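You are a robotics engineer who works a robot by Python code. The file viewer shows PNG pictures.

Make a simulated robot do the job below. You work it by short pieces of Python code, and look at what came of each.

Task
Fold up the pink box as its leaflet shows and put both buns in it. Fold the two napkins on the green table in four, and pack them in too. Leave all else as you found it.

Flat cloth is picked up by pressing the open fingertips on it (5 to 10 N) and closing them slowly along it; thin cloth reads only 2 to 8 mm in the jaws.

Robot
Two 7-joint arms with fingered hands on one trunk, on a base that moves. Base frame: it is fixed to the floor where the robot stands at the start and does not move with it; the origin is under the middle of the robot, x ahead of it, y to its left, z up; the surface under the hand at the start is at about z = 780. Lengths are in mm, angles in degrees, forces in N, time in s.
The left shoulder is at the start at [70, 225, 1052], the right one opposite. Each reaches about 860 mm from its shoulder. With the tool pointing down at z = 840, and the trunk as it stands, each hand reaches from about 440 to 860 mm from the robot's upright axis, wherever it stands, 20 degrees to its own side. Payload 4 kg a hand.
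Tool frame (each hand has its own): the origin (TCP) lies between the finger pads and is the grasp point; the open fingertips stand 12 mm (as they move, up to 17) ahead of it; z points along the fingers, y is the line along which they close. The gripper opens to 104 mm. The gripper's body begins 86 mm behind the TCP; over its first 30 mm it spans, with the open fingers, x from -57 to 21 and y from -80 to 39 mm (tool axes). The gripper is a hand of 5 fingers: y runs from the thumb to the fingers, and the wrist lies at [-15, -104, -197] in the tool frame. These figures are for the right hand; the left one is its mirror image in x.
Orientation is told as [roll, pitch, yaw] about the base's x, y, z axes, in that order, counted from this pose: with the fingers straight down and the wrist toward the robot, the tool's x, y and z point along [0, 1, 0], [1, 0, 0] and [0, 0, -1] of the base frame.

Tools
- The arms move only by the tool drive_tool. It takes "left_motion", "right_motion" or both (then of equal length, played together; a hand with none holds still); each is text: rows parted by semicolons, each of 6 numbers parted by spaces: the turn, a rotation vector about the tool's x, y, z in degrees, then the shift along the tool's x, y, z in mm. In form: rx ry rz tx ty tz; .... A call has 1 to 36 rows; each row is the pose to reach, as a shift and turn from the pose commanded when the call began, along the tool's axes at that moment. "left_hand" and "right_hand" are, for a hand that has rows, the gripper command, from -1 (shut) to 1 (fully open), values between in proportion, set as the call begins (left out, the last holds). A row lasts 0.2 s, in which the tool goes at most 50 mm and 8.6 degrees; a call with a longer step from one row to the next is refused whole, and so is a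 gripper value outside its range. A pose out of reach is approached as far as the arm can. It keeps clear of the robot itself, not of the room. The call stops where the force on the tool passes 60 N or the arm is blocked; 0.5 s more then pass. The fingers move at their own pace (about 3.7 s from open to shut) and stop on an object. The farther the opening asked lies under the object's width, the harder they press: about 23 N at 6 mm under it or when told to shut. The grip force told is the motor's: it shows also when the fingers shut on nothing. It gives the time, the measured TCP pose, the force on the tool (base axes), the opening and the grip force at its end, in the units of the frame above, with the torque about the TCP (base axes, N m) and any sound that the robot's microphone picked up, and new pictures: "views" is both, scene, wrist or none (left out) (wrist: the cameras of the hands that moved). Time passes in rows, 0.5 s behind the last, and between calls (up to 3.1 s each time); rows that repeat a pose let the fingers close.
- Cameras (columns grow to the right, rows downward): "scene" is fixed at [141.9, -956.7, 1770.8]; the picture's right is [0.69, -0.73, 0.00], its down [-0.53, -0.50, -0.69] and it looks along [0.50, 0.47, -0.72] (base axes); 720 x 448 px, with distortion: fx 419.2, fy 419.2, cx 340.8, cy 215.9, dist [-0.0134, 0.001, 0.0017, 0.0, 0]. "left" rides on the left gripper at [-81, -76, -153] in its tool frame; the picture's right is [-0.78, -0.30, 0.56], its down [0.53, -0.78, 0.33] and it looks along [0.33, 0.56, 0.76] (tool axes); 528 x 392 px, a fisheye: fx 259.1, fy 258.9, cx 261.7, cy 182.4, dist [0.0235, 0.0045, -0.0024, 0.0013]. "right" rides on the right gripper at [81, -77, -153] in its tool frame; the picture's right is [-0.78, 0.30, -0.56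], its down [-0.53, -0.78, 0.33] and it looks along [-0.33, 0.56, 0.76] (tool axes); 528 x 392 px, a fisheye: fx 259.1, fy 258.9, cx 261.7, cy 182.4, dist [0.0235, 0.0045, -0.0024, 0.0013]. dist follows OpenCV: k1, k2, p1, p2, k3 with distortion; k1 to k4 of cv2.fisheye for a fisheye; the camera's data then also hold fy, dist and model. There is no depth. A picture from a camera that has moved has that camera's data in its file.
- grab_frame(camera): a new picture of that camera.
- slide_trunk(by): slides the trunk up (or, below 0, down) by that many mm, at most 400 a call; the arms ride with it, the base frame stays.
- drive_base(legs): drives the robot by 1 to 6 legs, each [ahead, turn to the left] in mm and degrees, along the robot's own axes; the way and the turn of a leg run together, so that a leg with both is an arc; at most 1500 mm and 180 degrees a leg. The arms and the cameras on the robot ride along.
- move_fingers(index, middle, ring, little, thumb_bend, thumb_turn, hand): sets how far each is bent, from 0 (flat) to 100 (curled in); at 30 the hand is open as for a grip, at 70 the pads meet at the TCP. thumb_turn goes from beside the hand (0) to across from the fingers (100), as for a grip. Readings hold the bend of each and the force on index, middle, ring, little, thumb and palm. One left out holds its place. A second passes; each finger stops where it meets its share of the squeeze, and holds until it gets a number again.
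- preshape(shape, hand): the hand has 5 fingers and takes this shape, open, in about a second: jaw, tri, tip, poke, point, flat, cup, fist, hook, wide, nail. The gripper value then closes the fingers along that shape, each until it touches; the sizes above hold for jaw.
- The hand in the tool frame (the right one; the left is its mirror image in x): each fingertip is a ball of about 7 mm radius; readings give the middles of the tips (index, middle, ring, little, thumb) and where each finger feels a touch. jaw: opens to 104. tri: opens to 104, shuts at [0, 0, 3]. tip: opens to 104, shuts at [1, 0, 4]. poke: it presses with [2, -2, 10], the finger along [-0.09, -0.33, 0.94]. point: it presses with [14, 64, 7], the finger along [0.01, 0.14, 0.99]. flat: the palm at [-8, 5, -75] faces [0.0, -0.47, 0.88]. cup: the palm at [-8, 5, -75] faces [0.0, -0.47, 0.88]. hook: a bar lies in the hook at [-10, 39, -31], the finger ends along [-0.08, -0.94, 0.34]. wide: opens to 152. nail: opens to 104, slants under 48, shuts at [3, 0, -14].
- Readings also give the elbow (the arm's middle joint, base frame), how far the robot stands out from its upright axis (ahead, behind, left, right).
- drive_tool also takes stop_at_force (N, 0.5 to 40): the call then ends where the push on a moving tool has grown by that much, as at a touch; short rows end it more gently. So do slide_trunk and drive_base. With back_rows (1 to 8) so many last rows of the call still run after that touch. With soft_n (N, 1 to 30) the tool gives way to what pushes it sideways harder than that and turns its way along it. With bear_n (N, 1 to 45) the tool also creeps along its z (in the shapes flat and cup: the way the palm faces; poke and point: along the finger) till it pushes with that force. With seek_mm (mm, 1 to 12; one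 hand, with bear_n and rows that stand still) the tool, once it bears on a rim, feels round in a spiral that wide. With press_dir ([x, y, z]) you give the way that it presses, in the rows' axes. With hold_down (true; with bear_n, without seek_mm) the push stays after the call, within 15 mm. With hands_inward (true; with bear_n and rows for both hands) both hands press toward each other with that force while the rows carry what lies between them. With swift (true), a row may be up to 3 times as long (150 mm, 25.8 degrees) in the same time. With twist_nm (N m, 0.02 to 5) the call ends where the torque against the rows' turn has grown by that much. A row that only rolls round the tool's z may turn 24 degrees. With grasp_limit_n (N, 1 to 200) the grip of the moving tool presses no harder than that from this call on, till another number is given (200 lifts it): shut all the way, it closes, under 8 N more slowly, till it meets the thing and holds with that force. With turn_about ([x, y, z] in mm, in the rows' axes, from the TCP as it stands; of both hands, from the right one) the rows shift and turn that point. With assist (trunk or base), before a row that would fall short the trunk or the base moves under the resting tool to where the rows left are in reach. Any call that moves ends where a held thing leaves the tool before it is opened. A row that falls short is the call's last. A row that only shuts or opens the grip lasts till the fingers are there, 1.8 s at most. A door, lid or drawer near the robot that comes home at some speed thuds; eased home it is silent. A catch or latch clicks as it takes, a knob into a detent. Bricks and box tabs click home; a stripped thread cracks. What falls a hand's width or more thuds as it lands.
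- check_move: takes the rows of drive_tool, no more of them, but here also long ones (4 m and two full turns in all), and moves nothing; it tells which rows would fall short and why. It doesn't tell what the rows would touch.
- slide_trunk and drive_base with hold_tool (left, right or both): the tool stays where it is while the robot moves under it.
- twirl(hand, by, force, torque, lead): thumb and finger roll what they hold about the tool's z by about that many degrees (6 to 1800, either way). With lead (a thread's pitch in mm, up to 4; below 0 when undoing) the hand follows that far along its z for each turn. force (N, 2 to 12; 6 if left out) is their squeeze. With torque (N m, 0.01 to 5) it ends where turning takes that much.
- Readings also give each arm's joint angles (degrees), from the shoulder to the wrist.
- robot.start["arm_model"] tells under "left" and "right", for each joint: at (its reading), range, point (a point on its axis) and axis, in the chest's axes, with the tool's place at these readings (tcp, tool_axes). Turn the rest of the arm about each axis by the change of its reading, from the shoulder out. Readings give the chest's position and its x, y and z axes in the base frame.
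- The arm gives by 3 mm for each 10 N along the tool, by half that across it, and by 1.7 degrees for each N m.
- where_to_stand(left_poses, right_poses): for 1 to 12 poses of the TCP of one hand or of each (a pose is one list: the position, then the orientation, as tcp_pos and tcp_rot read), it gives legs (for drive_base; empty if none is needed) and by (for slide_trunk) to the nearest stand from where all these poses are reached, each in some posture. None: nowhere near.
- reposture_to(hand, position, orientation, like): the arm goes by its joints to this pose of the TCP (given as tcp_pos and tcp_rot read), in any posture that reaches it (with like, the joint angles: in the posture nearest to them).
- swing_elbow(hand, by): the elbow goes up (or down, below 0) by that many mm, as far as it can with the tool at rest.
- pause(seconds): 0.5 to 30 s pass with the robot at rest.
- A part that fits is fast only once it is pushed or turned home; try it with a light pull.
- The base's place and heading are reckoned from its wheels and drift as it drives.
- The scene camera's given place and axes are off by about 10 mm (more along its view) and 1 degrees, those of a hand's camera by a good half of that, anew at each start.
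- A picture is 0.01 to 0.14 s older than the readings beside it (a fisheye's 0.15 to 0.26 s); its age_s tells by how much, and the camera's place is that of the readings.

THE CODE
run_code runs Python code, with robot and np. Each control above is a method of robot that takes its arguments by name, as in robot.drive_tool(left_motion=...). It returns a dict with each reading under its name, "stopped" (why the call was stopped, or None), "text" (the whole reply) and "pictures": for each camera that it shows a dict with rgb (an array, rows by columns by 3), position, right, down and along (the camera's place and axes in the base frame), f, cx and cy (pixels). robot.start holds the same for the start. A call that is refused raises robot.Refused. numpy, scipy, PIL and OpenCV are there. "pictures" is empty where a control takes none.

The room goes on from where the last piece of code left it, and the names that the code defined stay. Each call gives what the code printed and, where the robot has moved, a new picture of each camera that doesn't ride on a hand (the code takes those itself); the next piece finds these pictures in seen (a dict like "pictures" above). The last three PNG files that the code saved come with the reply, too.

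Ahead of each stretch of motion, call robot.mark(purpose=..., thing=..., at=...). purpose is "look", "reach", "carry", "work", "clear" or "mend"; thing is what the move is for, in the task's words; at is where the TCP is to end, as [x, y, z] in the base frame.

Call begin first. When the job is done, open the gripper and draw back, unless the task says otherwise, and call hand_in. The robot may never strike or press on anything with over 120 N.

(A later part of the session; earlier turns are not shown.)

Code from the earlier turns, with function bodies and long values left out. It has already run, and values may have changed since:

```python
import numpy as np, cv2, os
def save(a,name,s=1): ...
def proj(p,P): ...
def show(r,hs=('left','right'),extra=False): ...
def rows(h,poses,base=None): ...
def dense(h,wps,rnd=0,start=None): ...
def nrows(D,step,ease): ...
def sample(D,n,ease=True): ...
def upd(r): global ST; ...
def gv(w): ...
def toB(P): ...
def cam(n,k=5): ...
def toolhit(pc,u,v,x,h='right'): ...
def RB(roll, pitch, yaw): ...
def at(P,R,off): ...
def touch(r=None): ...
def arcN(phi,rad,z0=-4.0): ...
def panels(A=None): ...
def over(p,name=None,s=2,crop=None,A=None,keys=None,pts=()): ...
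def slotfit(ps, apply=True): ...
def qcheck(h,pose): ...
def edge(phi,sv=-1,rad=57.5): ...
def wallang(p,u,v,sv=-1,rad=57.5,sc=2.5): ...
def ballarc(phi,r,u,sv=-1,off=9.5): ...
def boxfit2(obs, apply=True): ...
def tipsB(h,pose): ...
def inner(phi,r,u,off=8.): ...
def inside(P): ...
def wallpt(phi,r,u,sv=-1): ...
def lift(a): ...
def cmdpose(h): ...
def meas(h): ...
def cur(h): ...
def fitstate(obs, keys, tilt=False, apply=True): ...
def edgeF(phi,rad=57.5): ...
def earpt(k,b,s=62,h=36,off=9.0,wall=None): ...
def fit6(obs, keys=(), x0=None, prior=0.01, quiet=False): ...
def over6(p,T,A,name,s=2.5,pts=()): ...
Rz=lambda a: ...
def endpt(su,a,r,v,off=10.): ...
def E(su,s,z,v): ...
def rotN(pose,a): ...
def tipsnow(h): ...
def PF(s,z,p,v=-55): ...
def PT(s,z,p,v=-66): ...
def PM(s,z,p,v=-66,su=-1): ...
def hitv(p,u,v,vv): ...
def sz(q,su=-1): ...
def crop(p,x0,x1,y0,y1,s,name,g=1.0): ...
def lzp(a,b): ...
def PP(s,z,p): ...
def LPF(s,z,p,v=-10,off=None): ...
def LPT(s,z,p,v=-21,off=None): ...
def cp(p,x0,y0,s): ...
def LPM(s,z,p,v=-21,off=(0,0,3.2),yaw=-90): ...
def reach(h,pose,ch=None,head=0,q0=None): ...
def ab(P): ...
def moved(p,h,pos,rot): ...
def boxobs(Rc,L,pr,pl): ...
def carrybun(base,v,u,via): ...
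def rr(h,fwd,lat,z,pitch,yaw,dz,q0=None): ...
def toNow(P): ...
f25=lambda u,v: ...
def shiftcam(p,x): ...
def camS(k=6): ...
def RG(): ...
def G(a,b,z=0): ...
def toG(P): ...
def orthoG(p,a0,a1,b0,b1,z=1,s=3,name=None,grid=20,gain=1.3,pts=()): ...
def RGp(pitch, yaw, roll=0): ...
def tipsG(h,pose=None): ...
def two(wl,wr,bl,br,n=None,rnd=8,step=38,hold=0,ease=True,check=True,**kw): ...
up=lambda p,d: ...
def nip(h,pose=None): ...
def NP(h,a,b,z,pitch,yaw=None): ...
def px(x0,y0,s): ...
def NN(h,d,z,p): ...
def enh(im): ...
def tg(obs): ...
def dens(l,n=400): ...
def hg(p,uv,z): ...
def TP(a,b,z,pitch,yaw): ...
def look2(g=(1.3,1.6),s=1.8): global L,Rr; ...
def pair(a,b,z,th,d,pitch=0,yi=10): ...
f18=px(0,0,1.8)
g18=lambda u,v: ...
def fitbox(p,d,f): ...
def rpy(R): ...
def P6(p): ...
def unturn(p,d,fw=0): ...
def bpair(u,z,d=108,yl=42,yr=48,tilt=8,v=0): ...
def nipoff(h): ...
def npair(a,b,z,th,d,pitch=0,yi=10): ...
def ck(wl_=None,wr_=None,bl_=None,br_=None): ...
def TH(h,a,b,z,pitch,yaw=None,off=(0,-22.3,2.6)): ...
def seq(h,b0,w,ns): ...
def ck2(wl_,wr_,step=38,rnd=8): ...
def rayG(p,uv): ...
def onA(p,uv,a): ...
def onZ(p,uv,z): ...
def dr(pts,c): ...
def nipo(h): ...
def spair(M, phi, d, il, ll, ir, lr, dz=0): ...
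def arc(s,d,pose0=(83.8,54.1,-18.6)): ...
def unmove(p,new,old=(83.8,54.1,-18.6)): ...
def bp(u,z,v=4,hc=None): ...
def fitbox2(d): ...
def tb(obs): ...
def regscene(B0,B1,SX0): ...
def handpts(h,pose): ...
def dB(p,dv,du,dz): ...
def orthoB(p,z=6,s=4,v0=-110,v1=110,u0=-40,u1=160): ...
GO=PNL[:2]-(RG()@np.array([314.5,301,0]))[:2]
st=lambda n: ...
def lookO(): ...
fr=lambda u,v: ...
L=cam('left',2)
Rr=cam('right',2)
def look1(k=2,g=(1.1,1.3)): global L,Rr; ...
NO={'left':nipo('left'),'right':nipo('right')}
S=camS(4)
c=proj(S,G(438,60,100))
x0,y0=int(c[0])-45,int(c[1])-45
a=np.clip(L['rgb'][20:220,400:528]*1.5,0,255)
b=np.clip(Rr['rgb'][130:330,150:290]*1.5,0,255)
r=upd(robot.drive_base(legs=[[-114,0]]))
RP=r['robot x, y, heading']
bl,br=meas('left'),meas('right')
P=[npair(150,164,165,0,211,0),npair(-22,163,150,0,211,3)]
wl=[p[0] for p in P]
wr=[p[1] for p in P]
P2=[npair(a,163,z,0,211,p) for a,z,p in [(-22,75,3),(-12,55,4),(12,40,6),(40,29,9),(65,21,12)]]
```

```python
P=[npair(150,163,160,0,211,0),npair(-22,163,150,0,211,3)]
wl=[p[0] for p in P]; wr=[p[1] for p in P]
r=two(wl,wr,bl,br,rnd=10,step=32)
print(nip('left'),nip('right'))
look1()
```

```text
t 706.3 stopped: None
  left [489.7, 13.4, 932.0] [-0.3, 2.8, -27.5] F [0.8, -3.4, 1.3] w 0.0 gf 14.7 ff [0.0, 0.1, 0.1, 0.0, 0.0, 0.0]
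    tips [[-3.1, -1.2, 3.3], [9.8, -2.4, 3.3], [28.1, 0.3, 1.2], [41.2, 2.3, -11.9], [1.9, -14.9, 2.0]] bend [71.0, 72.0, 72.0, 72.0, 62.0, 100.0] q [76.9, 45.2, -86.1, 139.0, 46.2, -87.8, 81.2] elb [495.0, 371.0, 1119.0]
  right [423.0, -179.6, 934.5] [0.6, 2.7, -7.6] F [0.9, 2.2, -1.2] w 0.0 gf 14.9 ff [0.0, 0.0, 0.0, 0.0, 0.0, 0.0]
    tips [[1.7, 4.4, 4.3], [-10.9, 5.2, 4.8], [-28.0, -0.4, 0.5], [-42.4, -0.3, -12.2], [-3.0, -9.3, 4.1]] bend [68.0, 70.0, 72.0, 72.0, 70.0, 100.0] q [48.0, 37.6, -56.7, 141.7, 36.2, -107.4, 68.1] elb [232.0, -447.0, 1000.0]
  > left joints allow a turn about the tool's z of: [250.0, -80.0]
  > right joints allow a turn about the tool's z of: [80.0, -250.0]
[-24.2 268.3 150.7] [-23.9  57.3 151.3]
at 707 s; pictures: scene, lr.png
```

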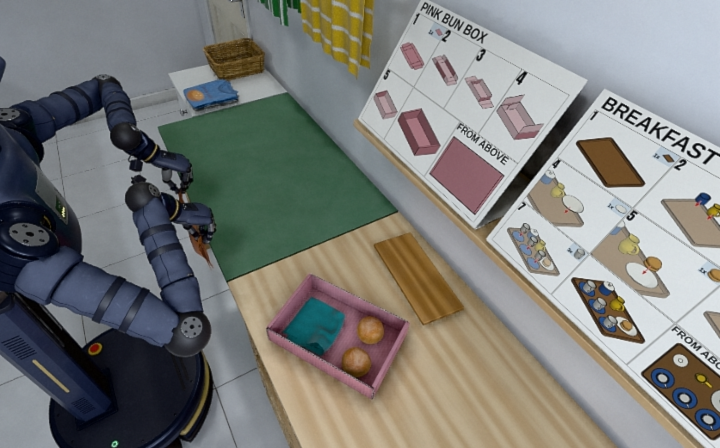

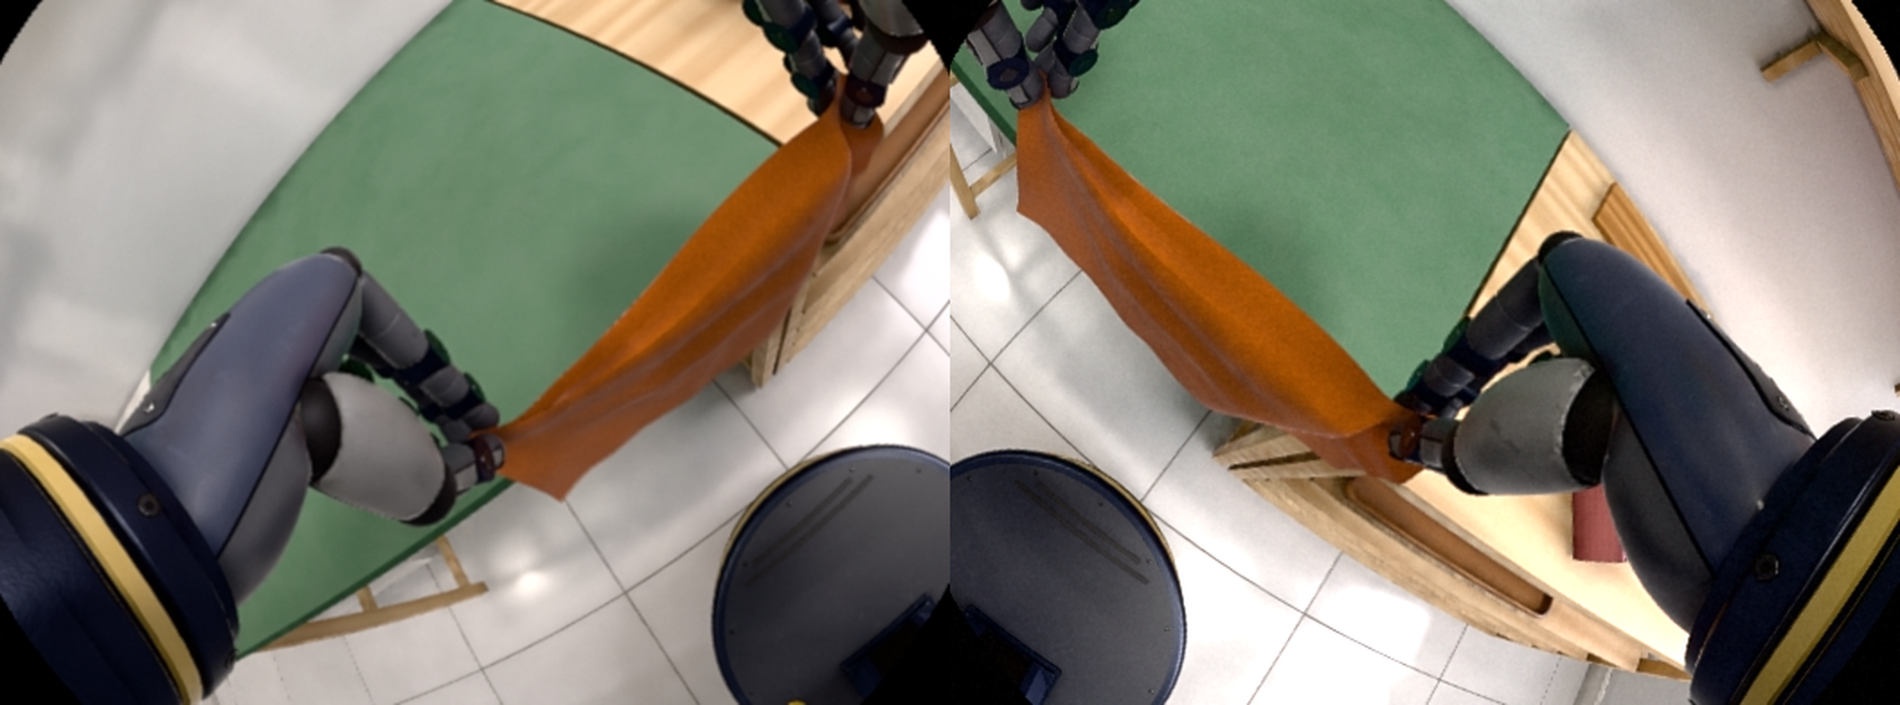

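```python
i1=orthoG(L,-80,80,-150,700,z=1,s=2,gain=1.5); i2=orthoG(Rr,-80,80,-150,700,z=1,s=2,gain=1.7)
save(np.vstack([i1,i2]),'a.png',1)
print([hg(L,f18(*uv),1) for uv in [(495,478),(430,525),(330,590),(245,645)]],[hg(Rr,g18(*uv),1) for uv in [(1015,135),(985,100),(955,68),(1567,127)]])
```

```text
[[7.7, 340.5], [8.1, 413.0], [10.2, 556.8], [7.6, 750.3]] [[-0.1, 374.3], [-0.1, 424.1], [-2.5, 478.0], [592.4, 10.9]]
at 707 s; pictures: a.png
```

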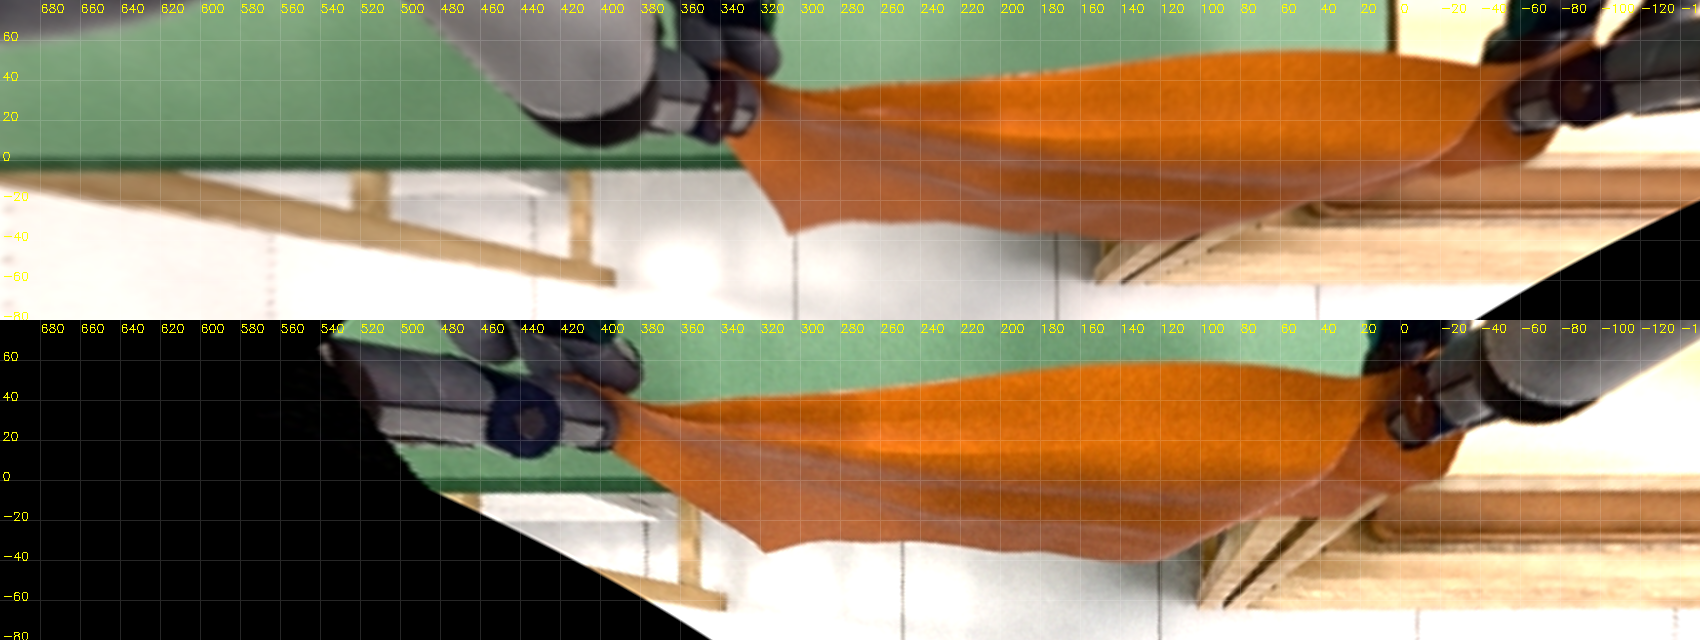

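```python
GO=GO+(RG()@np.array([1.5,0,0]))[:2]
bl,br=wl[-1],wr[-1]
P=[npair(a,163,z,0,211,p) for a,z,p in [(-24,110,3),(-23,70,3),(-12,52,4),(12,38,6),(40,28,9),(62,22,11)]]
wl=[p[0] for p in P]; wr=[p[1] for p in P]
robot.mark(purpose='carry',thing='orange napkin',at=[float(x) for x in wl[-1][0]])
r=two(wl,wr,bl,br,rnd=6,step=16)
print(nip('left'),nip('right'))
look1()
def ortF(a0=-70,a1=140,b0=0,b1=330,s=2.7,z=4):
    i1=orthoG(L,a0,a1,b0,b1,z=z,s=s,gain=1.3); i2=orthoG(Rr,a0,a1,b0,b1,z=z,s=s,gain=1.5); save(np.hstack([enh(i1),enh(i2)]),'a.png',1)
ortF()
```

```text
t 710.3 stopped: None
  left [572.1, -12.7, 803.4] [-2.0, 10.4, -27.9] F [0.3, -2.8, 1.6] w 0.0 gf 14.1 ff [0.0, 0.1, 0.0, 0.0, 0.1, 0.0]
    tips [[-3.1, -1.2, 3.3], [9.8, -2.4, 3.3], [28.1, 0.3, 1.2], [41.2, 2.3, -11.9], [1.9, -14.9, 2.0]] bend [71.0, 72.0, 72.0, 72.0, 62.0, 100.0] q [67.9, 39.1, -92.1, 109.6, 44.3, -67.5, 67.8] elb [495.0, 342.0, 1072.0]
  right [505.4, -205.6, 806.9] [2.0, 10.6, -7.2] F [0.1, 2.1, -0.8] w 0.0 gf 14.9 ff [0.0, 0.1, 0.0, 0.0, 0.0, 0.0]
    tips [[1.7, 4.4, 4.3], [-10.9, 5.2, 4.8], [-28.0, -0.4, 0.5], [-42.4, -0.3, -12.2], [-1.9, -8.7, 3.6]] bend [68.0, 70.0, 72.0, 72.0, 70.0, 100.0] q [42.9, 36.6, -62.0, 113.0, 34.2, -83.1, 55.8] elb [220.0, -438.0, 978.0]
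  > left joints allow a turn about the tool's z of: [200.0, -120.0]
  > right joints allow a turn about the tool's z of: [120.0, -210.0]
[ 60.5 268.2  23.2] [60.5 57.2 24. ]
at 711 s; pictures: scene, lr.png, a.png
```

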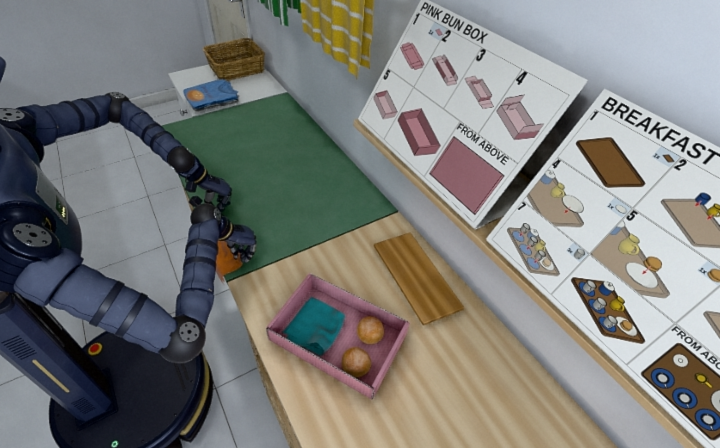

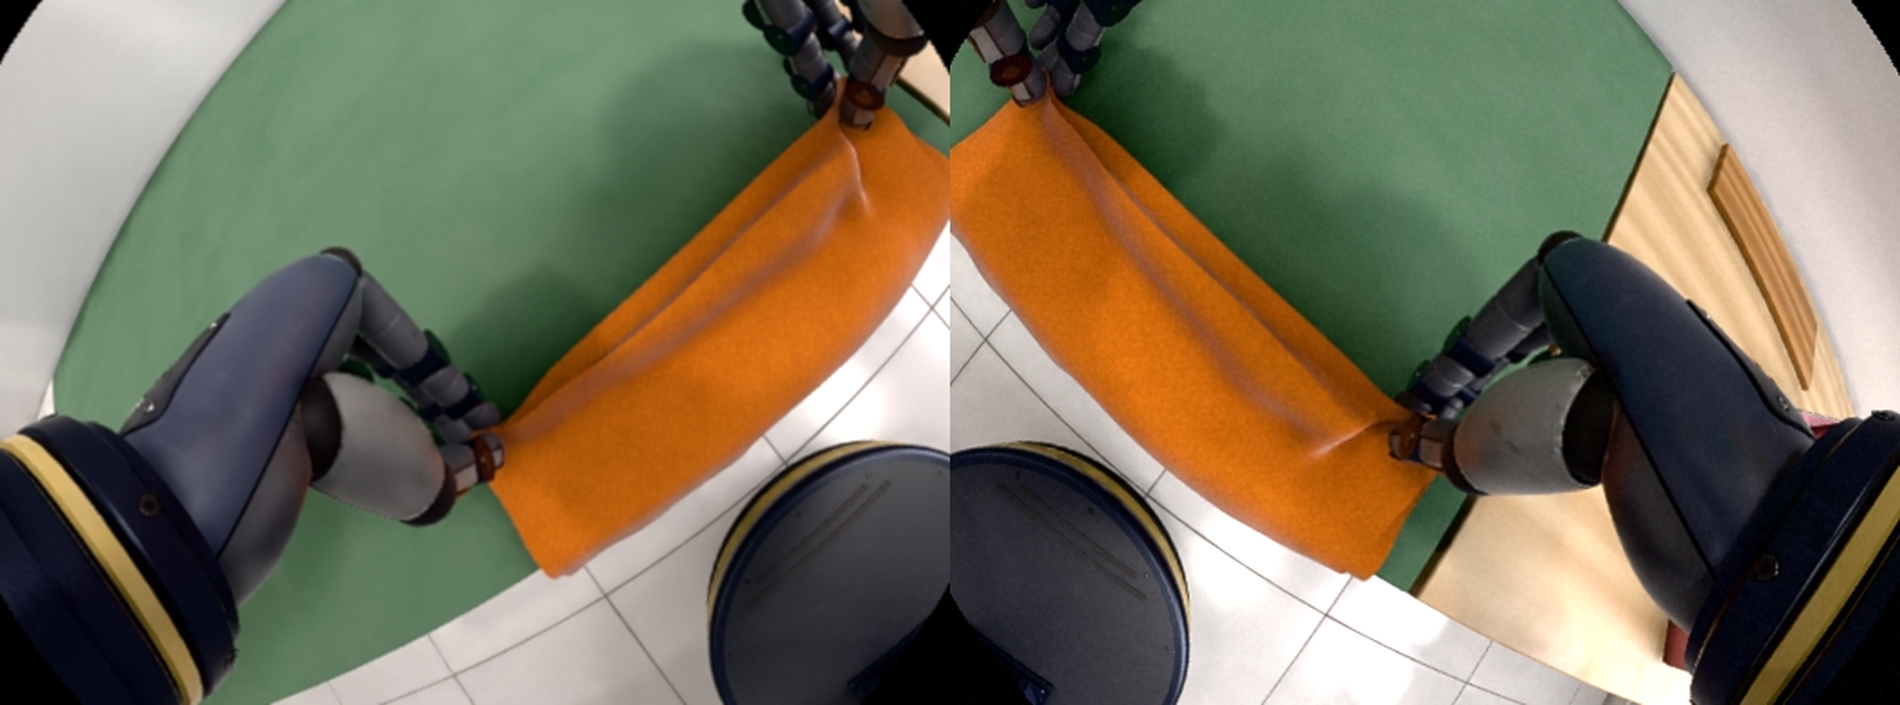

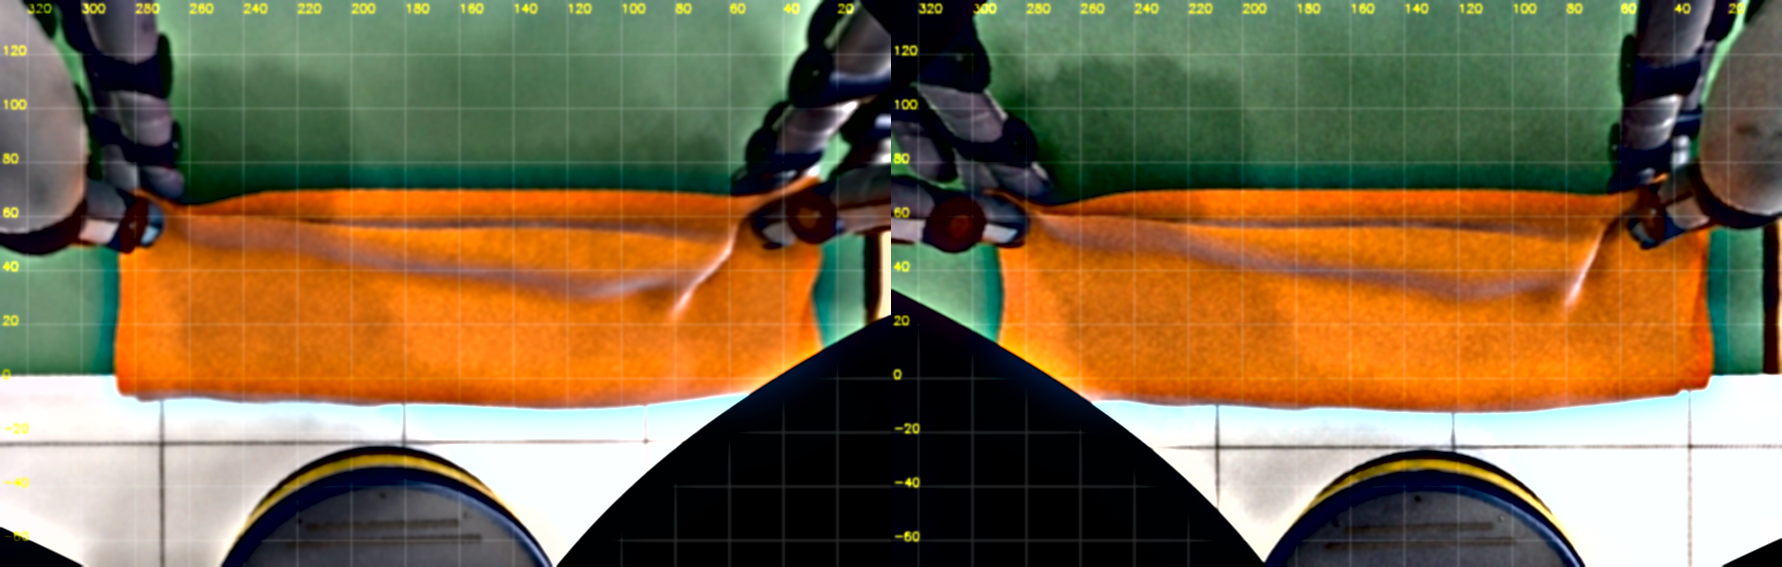

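```python
bl,br=wl[-1],wr[-1]
P=[npair(87,163,16,0,211,12)]
wl=[p[0] for p in P]; wr=[p[1] for p in P]
robot.mark(purpose='carry',thing='orange napkin',at=[float(x) for x in wl[-1][0]])
r=two(wl,wr,bl,br,n=4,rnd=0)
print(nip('left'),nip('right'))
look1(); ortF()
S=camS(2); c=proj(S,G(20,60,0)); x0,y0=int(c[0])-35,int(c[1])-40
crop(S,x0,x0+70,y0,y0+70,10,'c.png',1.6)
```

```text
t 712.0 stopped: None
  left [595.8, -19.9, 797.5] [-2.1, 11.7, -27.8] F [-1.2, -1.5, 1.3] w 0.0 gf 15.0 ff [0.1, 0.0, 0.0, 0.1, 0.0, 0.1]
    tips [[-3.1, -1.2, 3.3], [9.8, -2.4, 3.3], [28.1, 0.3, 1.2], [41.2, 2.3, -11.9], [1.9, -14.9, 2.0]] bend [71.0, 72.0, 72.0, 72.0, 62.0, 100.0] q [68.3, 36.7, -91.3, 103.0, 47.8, -65.6, 63.5] elb [500.0, 329.0, 1071.0]
  right [529.2, -212.4, 800.5] [2.3, 11.8, -7.1] F [2.0, 1.6, -0.5] w 0.0 gf 15.2 ff [0.1, 0.1, 0.0, 0.0, 0.1, 0.0]
    tips [[1.7, 4.4, 4.3], [-10.9, 5.2, 4.8], [-28.0, -0.4, 0.5], [-42.4, -0.3, -12.2], [-1.9, -8.7, 3.6]] bend [68.0, 70.0, 72.0, 72.0, 70.0, 100.0] q [44.6, 34.5, -61.4, 106.6, 36.5, -81.2, 52.3] elb [232.0, -430.0, 980.0]
  > left joints allow a turn about the tool's z of: [190.0, -140.0]
  > right joints allow a turn about the tool's z of: [130.0, -200.0]
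[ 85.2 268.4  17.5] [85.2 57.9 17.6]
at 712 s; pictures: scene, lr.png, a.png, c.png
```

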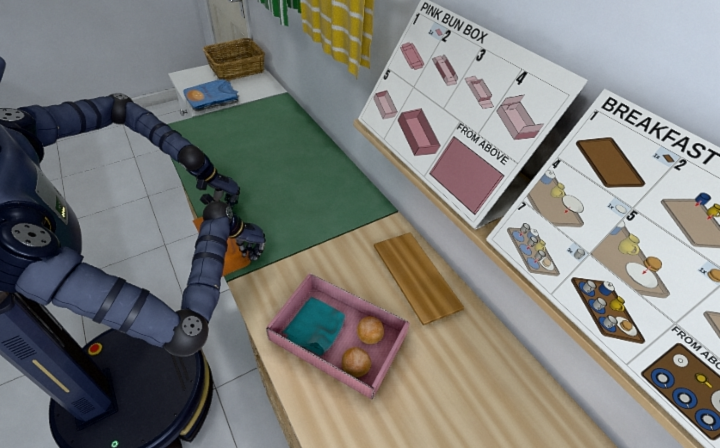

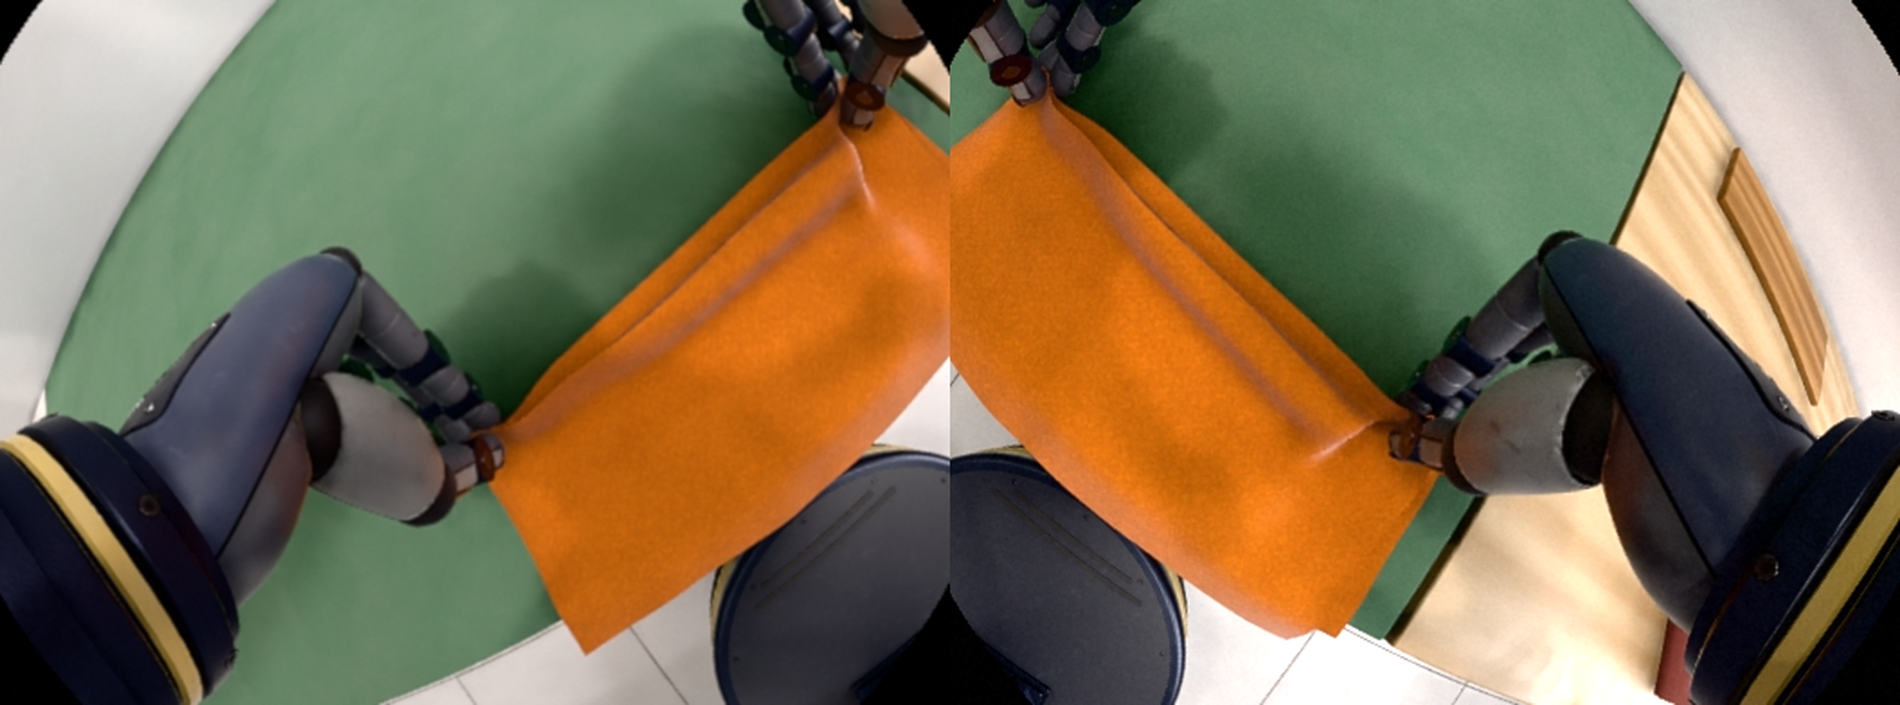

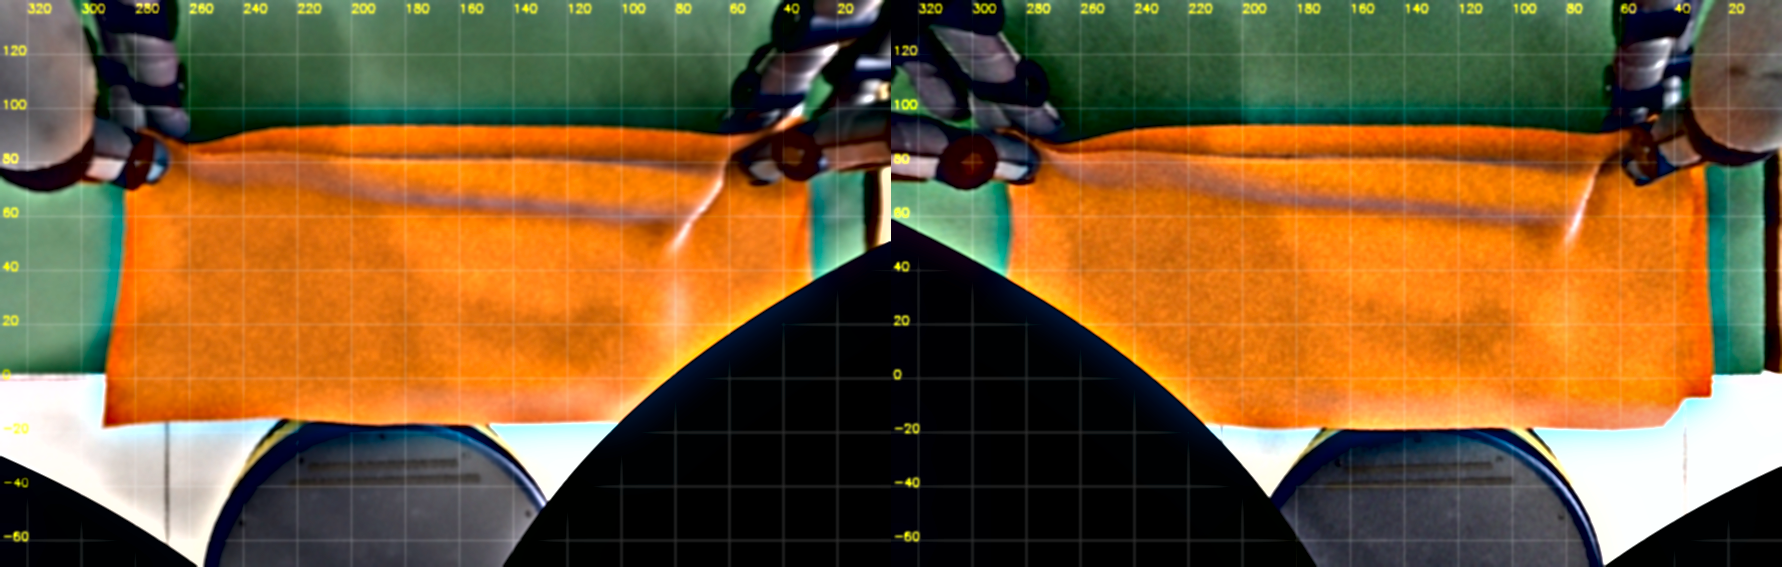

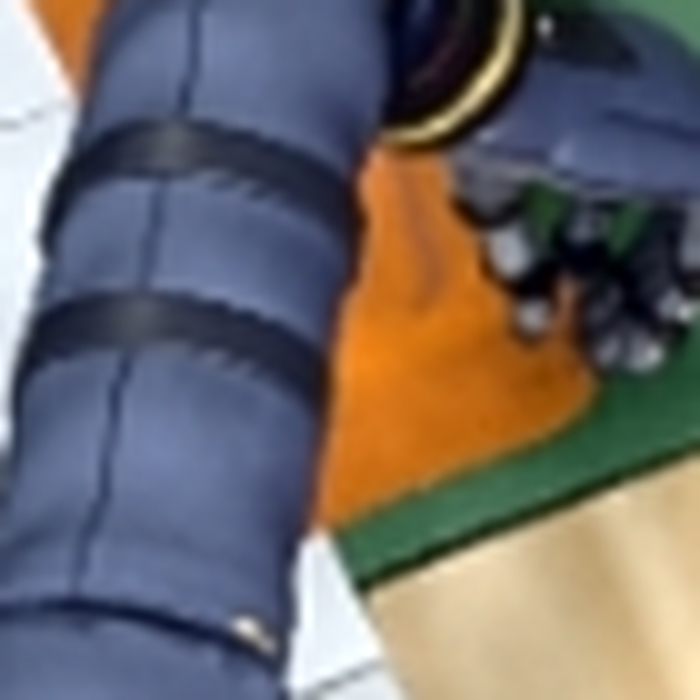

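```python
bl,br=wl[-1],wr[-1]
bm=160; OT=(0.2,-11.1,3.1)
rl=[up(bl,d) for d in (0,1,3,7,14,24)]; rr_=[up(br,d) for d in (0,1,3,7,14,24)]
w1=[TP(95,262,65,4,-25),TP(110,230,85,0,-75),TP(105,190,85,0,-120),TP(92,bm+2,70,0,-150)]
w2=[TP(75,62,65,2,10),TP(35,95,80,-18,6),TP(-5,135,70,-42,2),TH('right',-32,bm,35,-56,0,off=OT)]
Dl=dense('left',w1,10,start=rl[-1]);Dr=dense('right',w2,10,start=rr_[-1]); n=max(nrows(Dl,40,True),nrows(Dr,40,True)); print(n)
wl=rl+sample(Dl,n); wr=rr_+sample(Dr,n)
print(ck(wl,wr))
print(ck([wl[-1]]*7,[wr[-1]]+[TH('right',a,bm,z,-56,0,off=OT) for a,z in [(-32,-40),(-8,-39),(-6,-31),(-5.5,-22),(-5,-3),(-4.5,1.5)]]))
```

```text
26
every row is in reach
every row is in reach
at 712 s; pictures: scene
```

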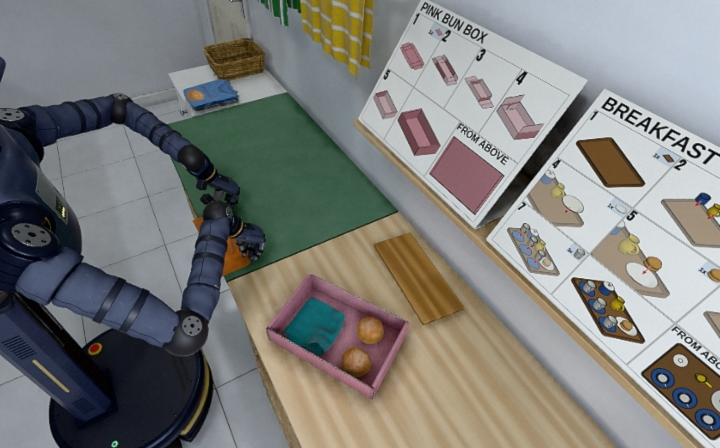

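```python
rl=[up(bl,d) for d in (0,1,3,7,14,24,34)]; rr_=[up(br,d) for d in (0,1,3,7,14,24,34)]
robot.mark(purpose='clear',thing='orange napkin',at=[float(x) for x in rl[-1][0]])
r=upd(robot.drive_tool(left_motion=rows('left',rl,base=bl),right_motion=rows('right',rr_,base=br),left_hand=gv(32),right_hand=gv(32))); show(r)
wl,wr=rl,rr_
look1(); ortF()
```

```text
t 714.5 stopped: None
  left [596.0, -19.5, 831.2] [-2.1, 11.6, -27.8] F [0.6, -3.6, -1.2] w 31.3 gf 0.1 ff [0.1, 0.0, 0.0, 0.0, 0.0, 0.1]
  right [528.9, -212.8, 834.6] [2.3, 11.7, -7.1] F [1.6, 2.0, -3.5] w 32.3 gf 0.1 ff [0.0, 0.1, 0.0, 0.1, 0.0, 0.0]
  > left joints allow a turn about the tool's z of: [190.0, -140.0]
  > right joints allow a turn about the tool's z of: [130.0, -200.0]
at 715 s; pictures: scene, lr.png, a.png
```

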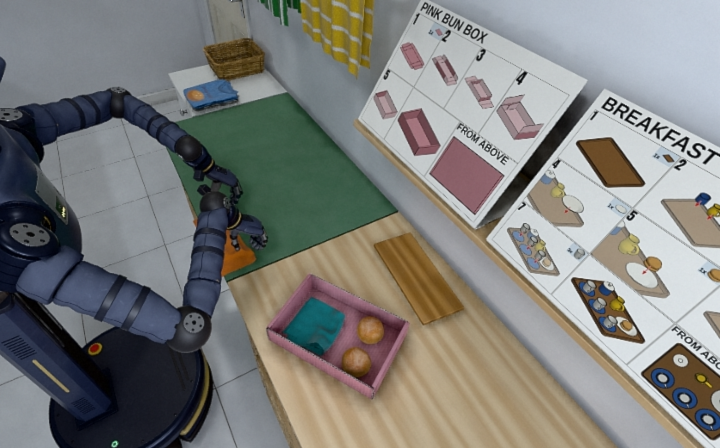

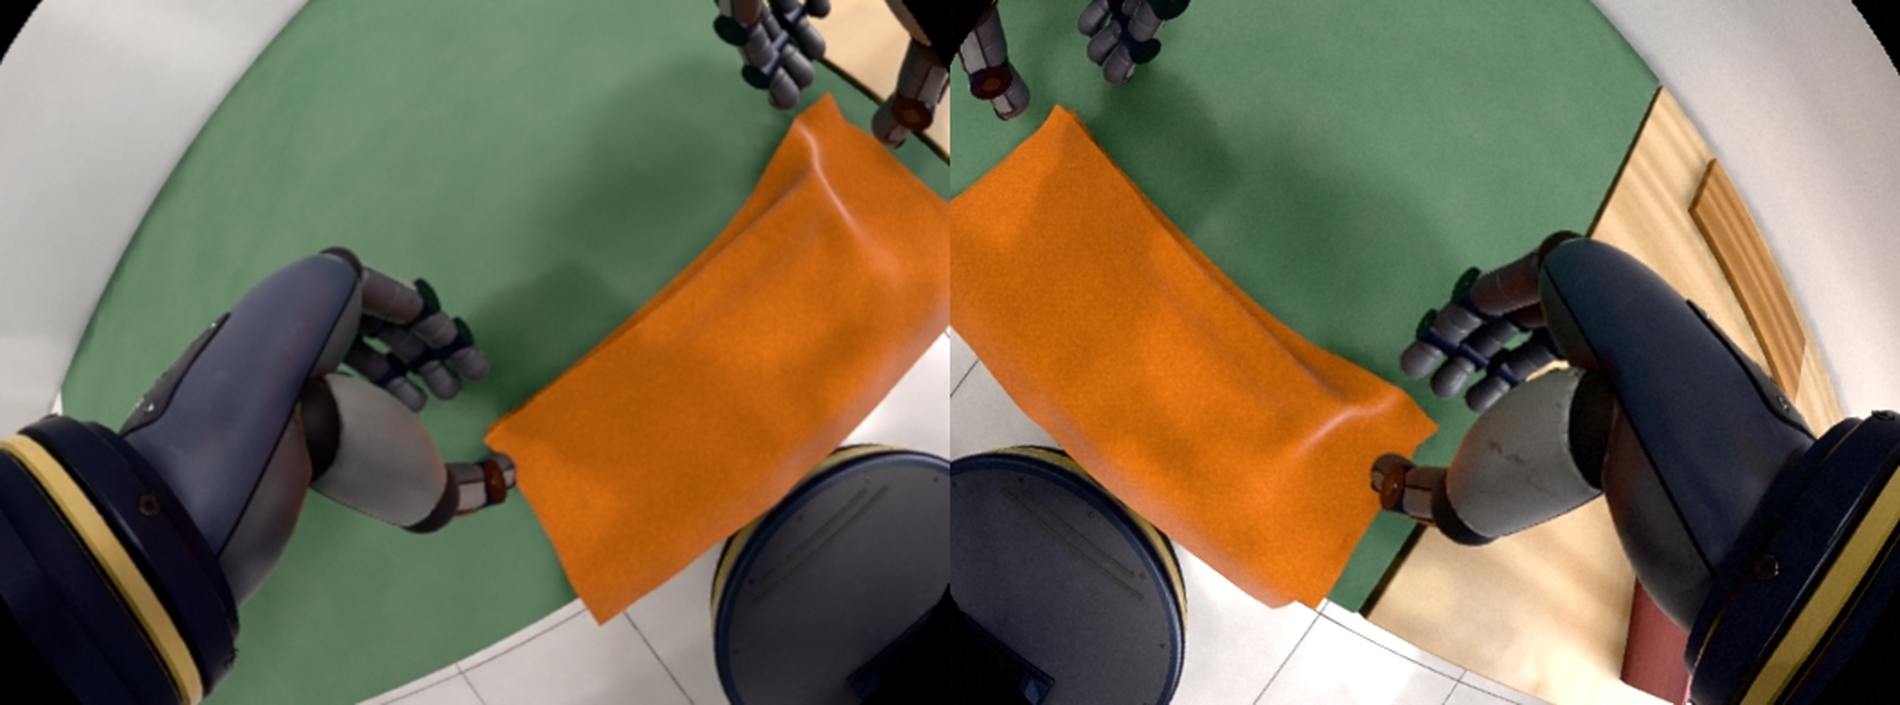

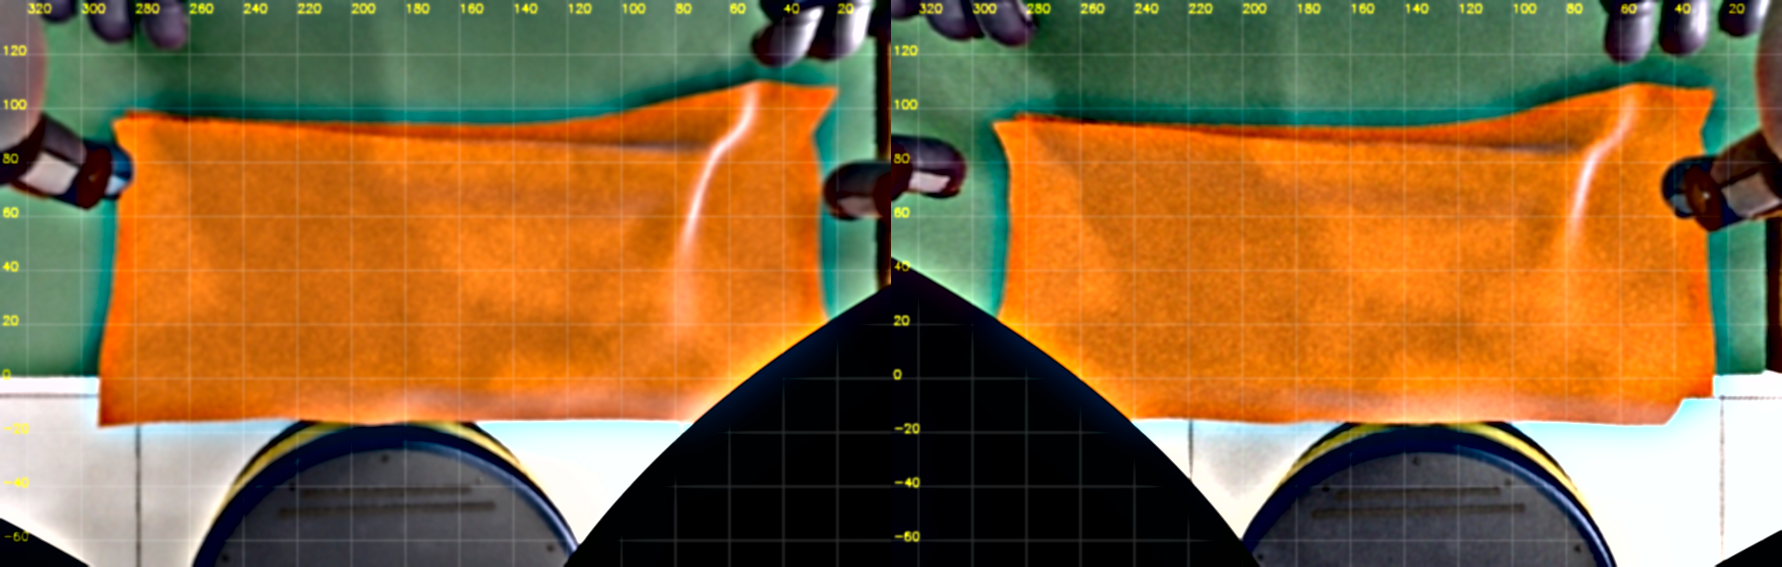

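```python
bl,br=wl[-1],wr[-1]
w1=[TP(98,258,72,3,-30),TP(110,228,85,0,-75),TP(105,190,85,0,-120),TP(92,bm+2,70,0,-150)]
w2=[TP(72,64,70,0,10),TP(35,95,80,-18,6),TP(-5,135,70,-42,2),TH('right',-32,bm,35,-56,0,off=OT)]
robot.mark(purpose='reach',thing='orange napkin',at=[float(x) for x in w2[-1][0]])
r=two(w1,w2,bl,br,rnd=10,step=40,right_hand=gv(86))
wl,wr=w1,w2
r=upd(robot.move_fingers(index=36,middle=36,ring=36,little=36,thumb_bend=68,hand='right')); show(r,('right',),extra=True); print(tipsG('right').tolist())
look1(); ortF()
```

```text
t 720.1 stopped: None
  left [561.8, -117.1, 850.3] [0.1, 0.2, -167.5] F [0.8, -2.0, 1.5] w 31.3 gf 0.1 ff [0.1, 0.0, 0.1, 0.0, 0.0, 0.0]
    tips [[-5.3, 22.6, 4.0], [11.1, 22.5, 4.0], [26.8, 24.2, 0.2], [42.8, 25.8, -12.4], [0.0, -24.1, 3.4]] bend [58.0, 58.0, 58.0, 57.0, 59.0, 100.0] q [75.5, 7.6, -87.3, 56.2, 113.4, -91.5, -104.6] elb [518.0, 161.0, 1092.0]
  right [446.3, -83.1, 826.1] [-0.1, -55.9, -17.3] F [3.2, -0.9, 1.1] w 87.0 gf 0.0 ff [0.0, 0.1, 0.1, 0.0, 0.0, 0.0]
    tips [[6.0, 50.2, 4.6], [-11.2, 49.5, 3.7], [-27.9, 51.0, 0.1], [-42.7, 51.2, -16.0], [0.5, -51.0, 2.3]] bend [37.0, 37.0, 37.0, 37.0, 36.0, 98.0] q [21.7, 20.5, -95.7, 110.6, -73.1, -96.8, 91.4] elb [166.0, -333.0, 879.0]
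  > left joints allow a turn about the tool's z of: [80.0, -250.0]
  > right joints allow a turn about the tool's z of: [90.0, -220.0]
t 721.1 stopped: None
  right [446.3, -83.1, 826.2] [-0.2, -55.9, -17.3] F [3.3, -1.1, 1.1] w 49.0 gf 0.2 ff [0.0, 0.0, 0.0, 0.0, 0.1, 0.0]
    tips [[6.1, 51.3, 4.2], [-11.0, 51.4, 4.2], [-27.9, 51.0, 0.1], [-41.4, 48.0, -15.6], [4.4, -13.6, 5.0]] bend [36.0, 36.0, 36.0, 39.0, 68.0, 99.0] q [21.7, 20.5, -95.7, 110.6, -73.1, -96.8, 91.4] elb [166.0, -333.9, 879.0]
[[2.0, 166.0, 87.3], [2.1, 148.9, 87.4], [-1.5, 132.0, 89.4], [-16.2, 118.5, 95.8], [-33.7, 164.2, 33.1]]
at 721 s; pictures: scene, lr.png, a.png
```

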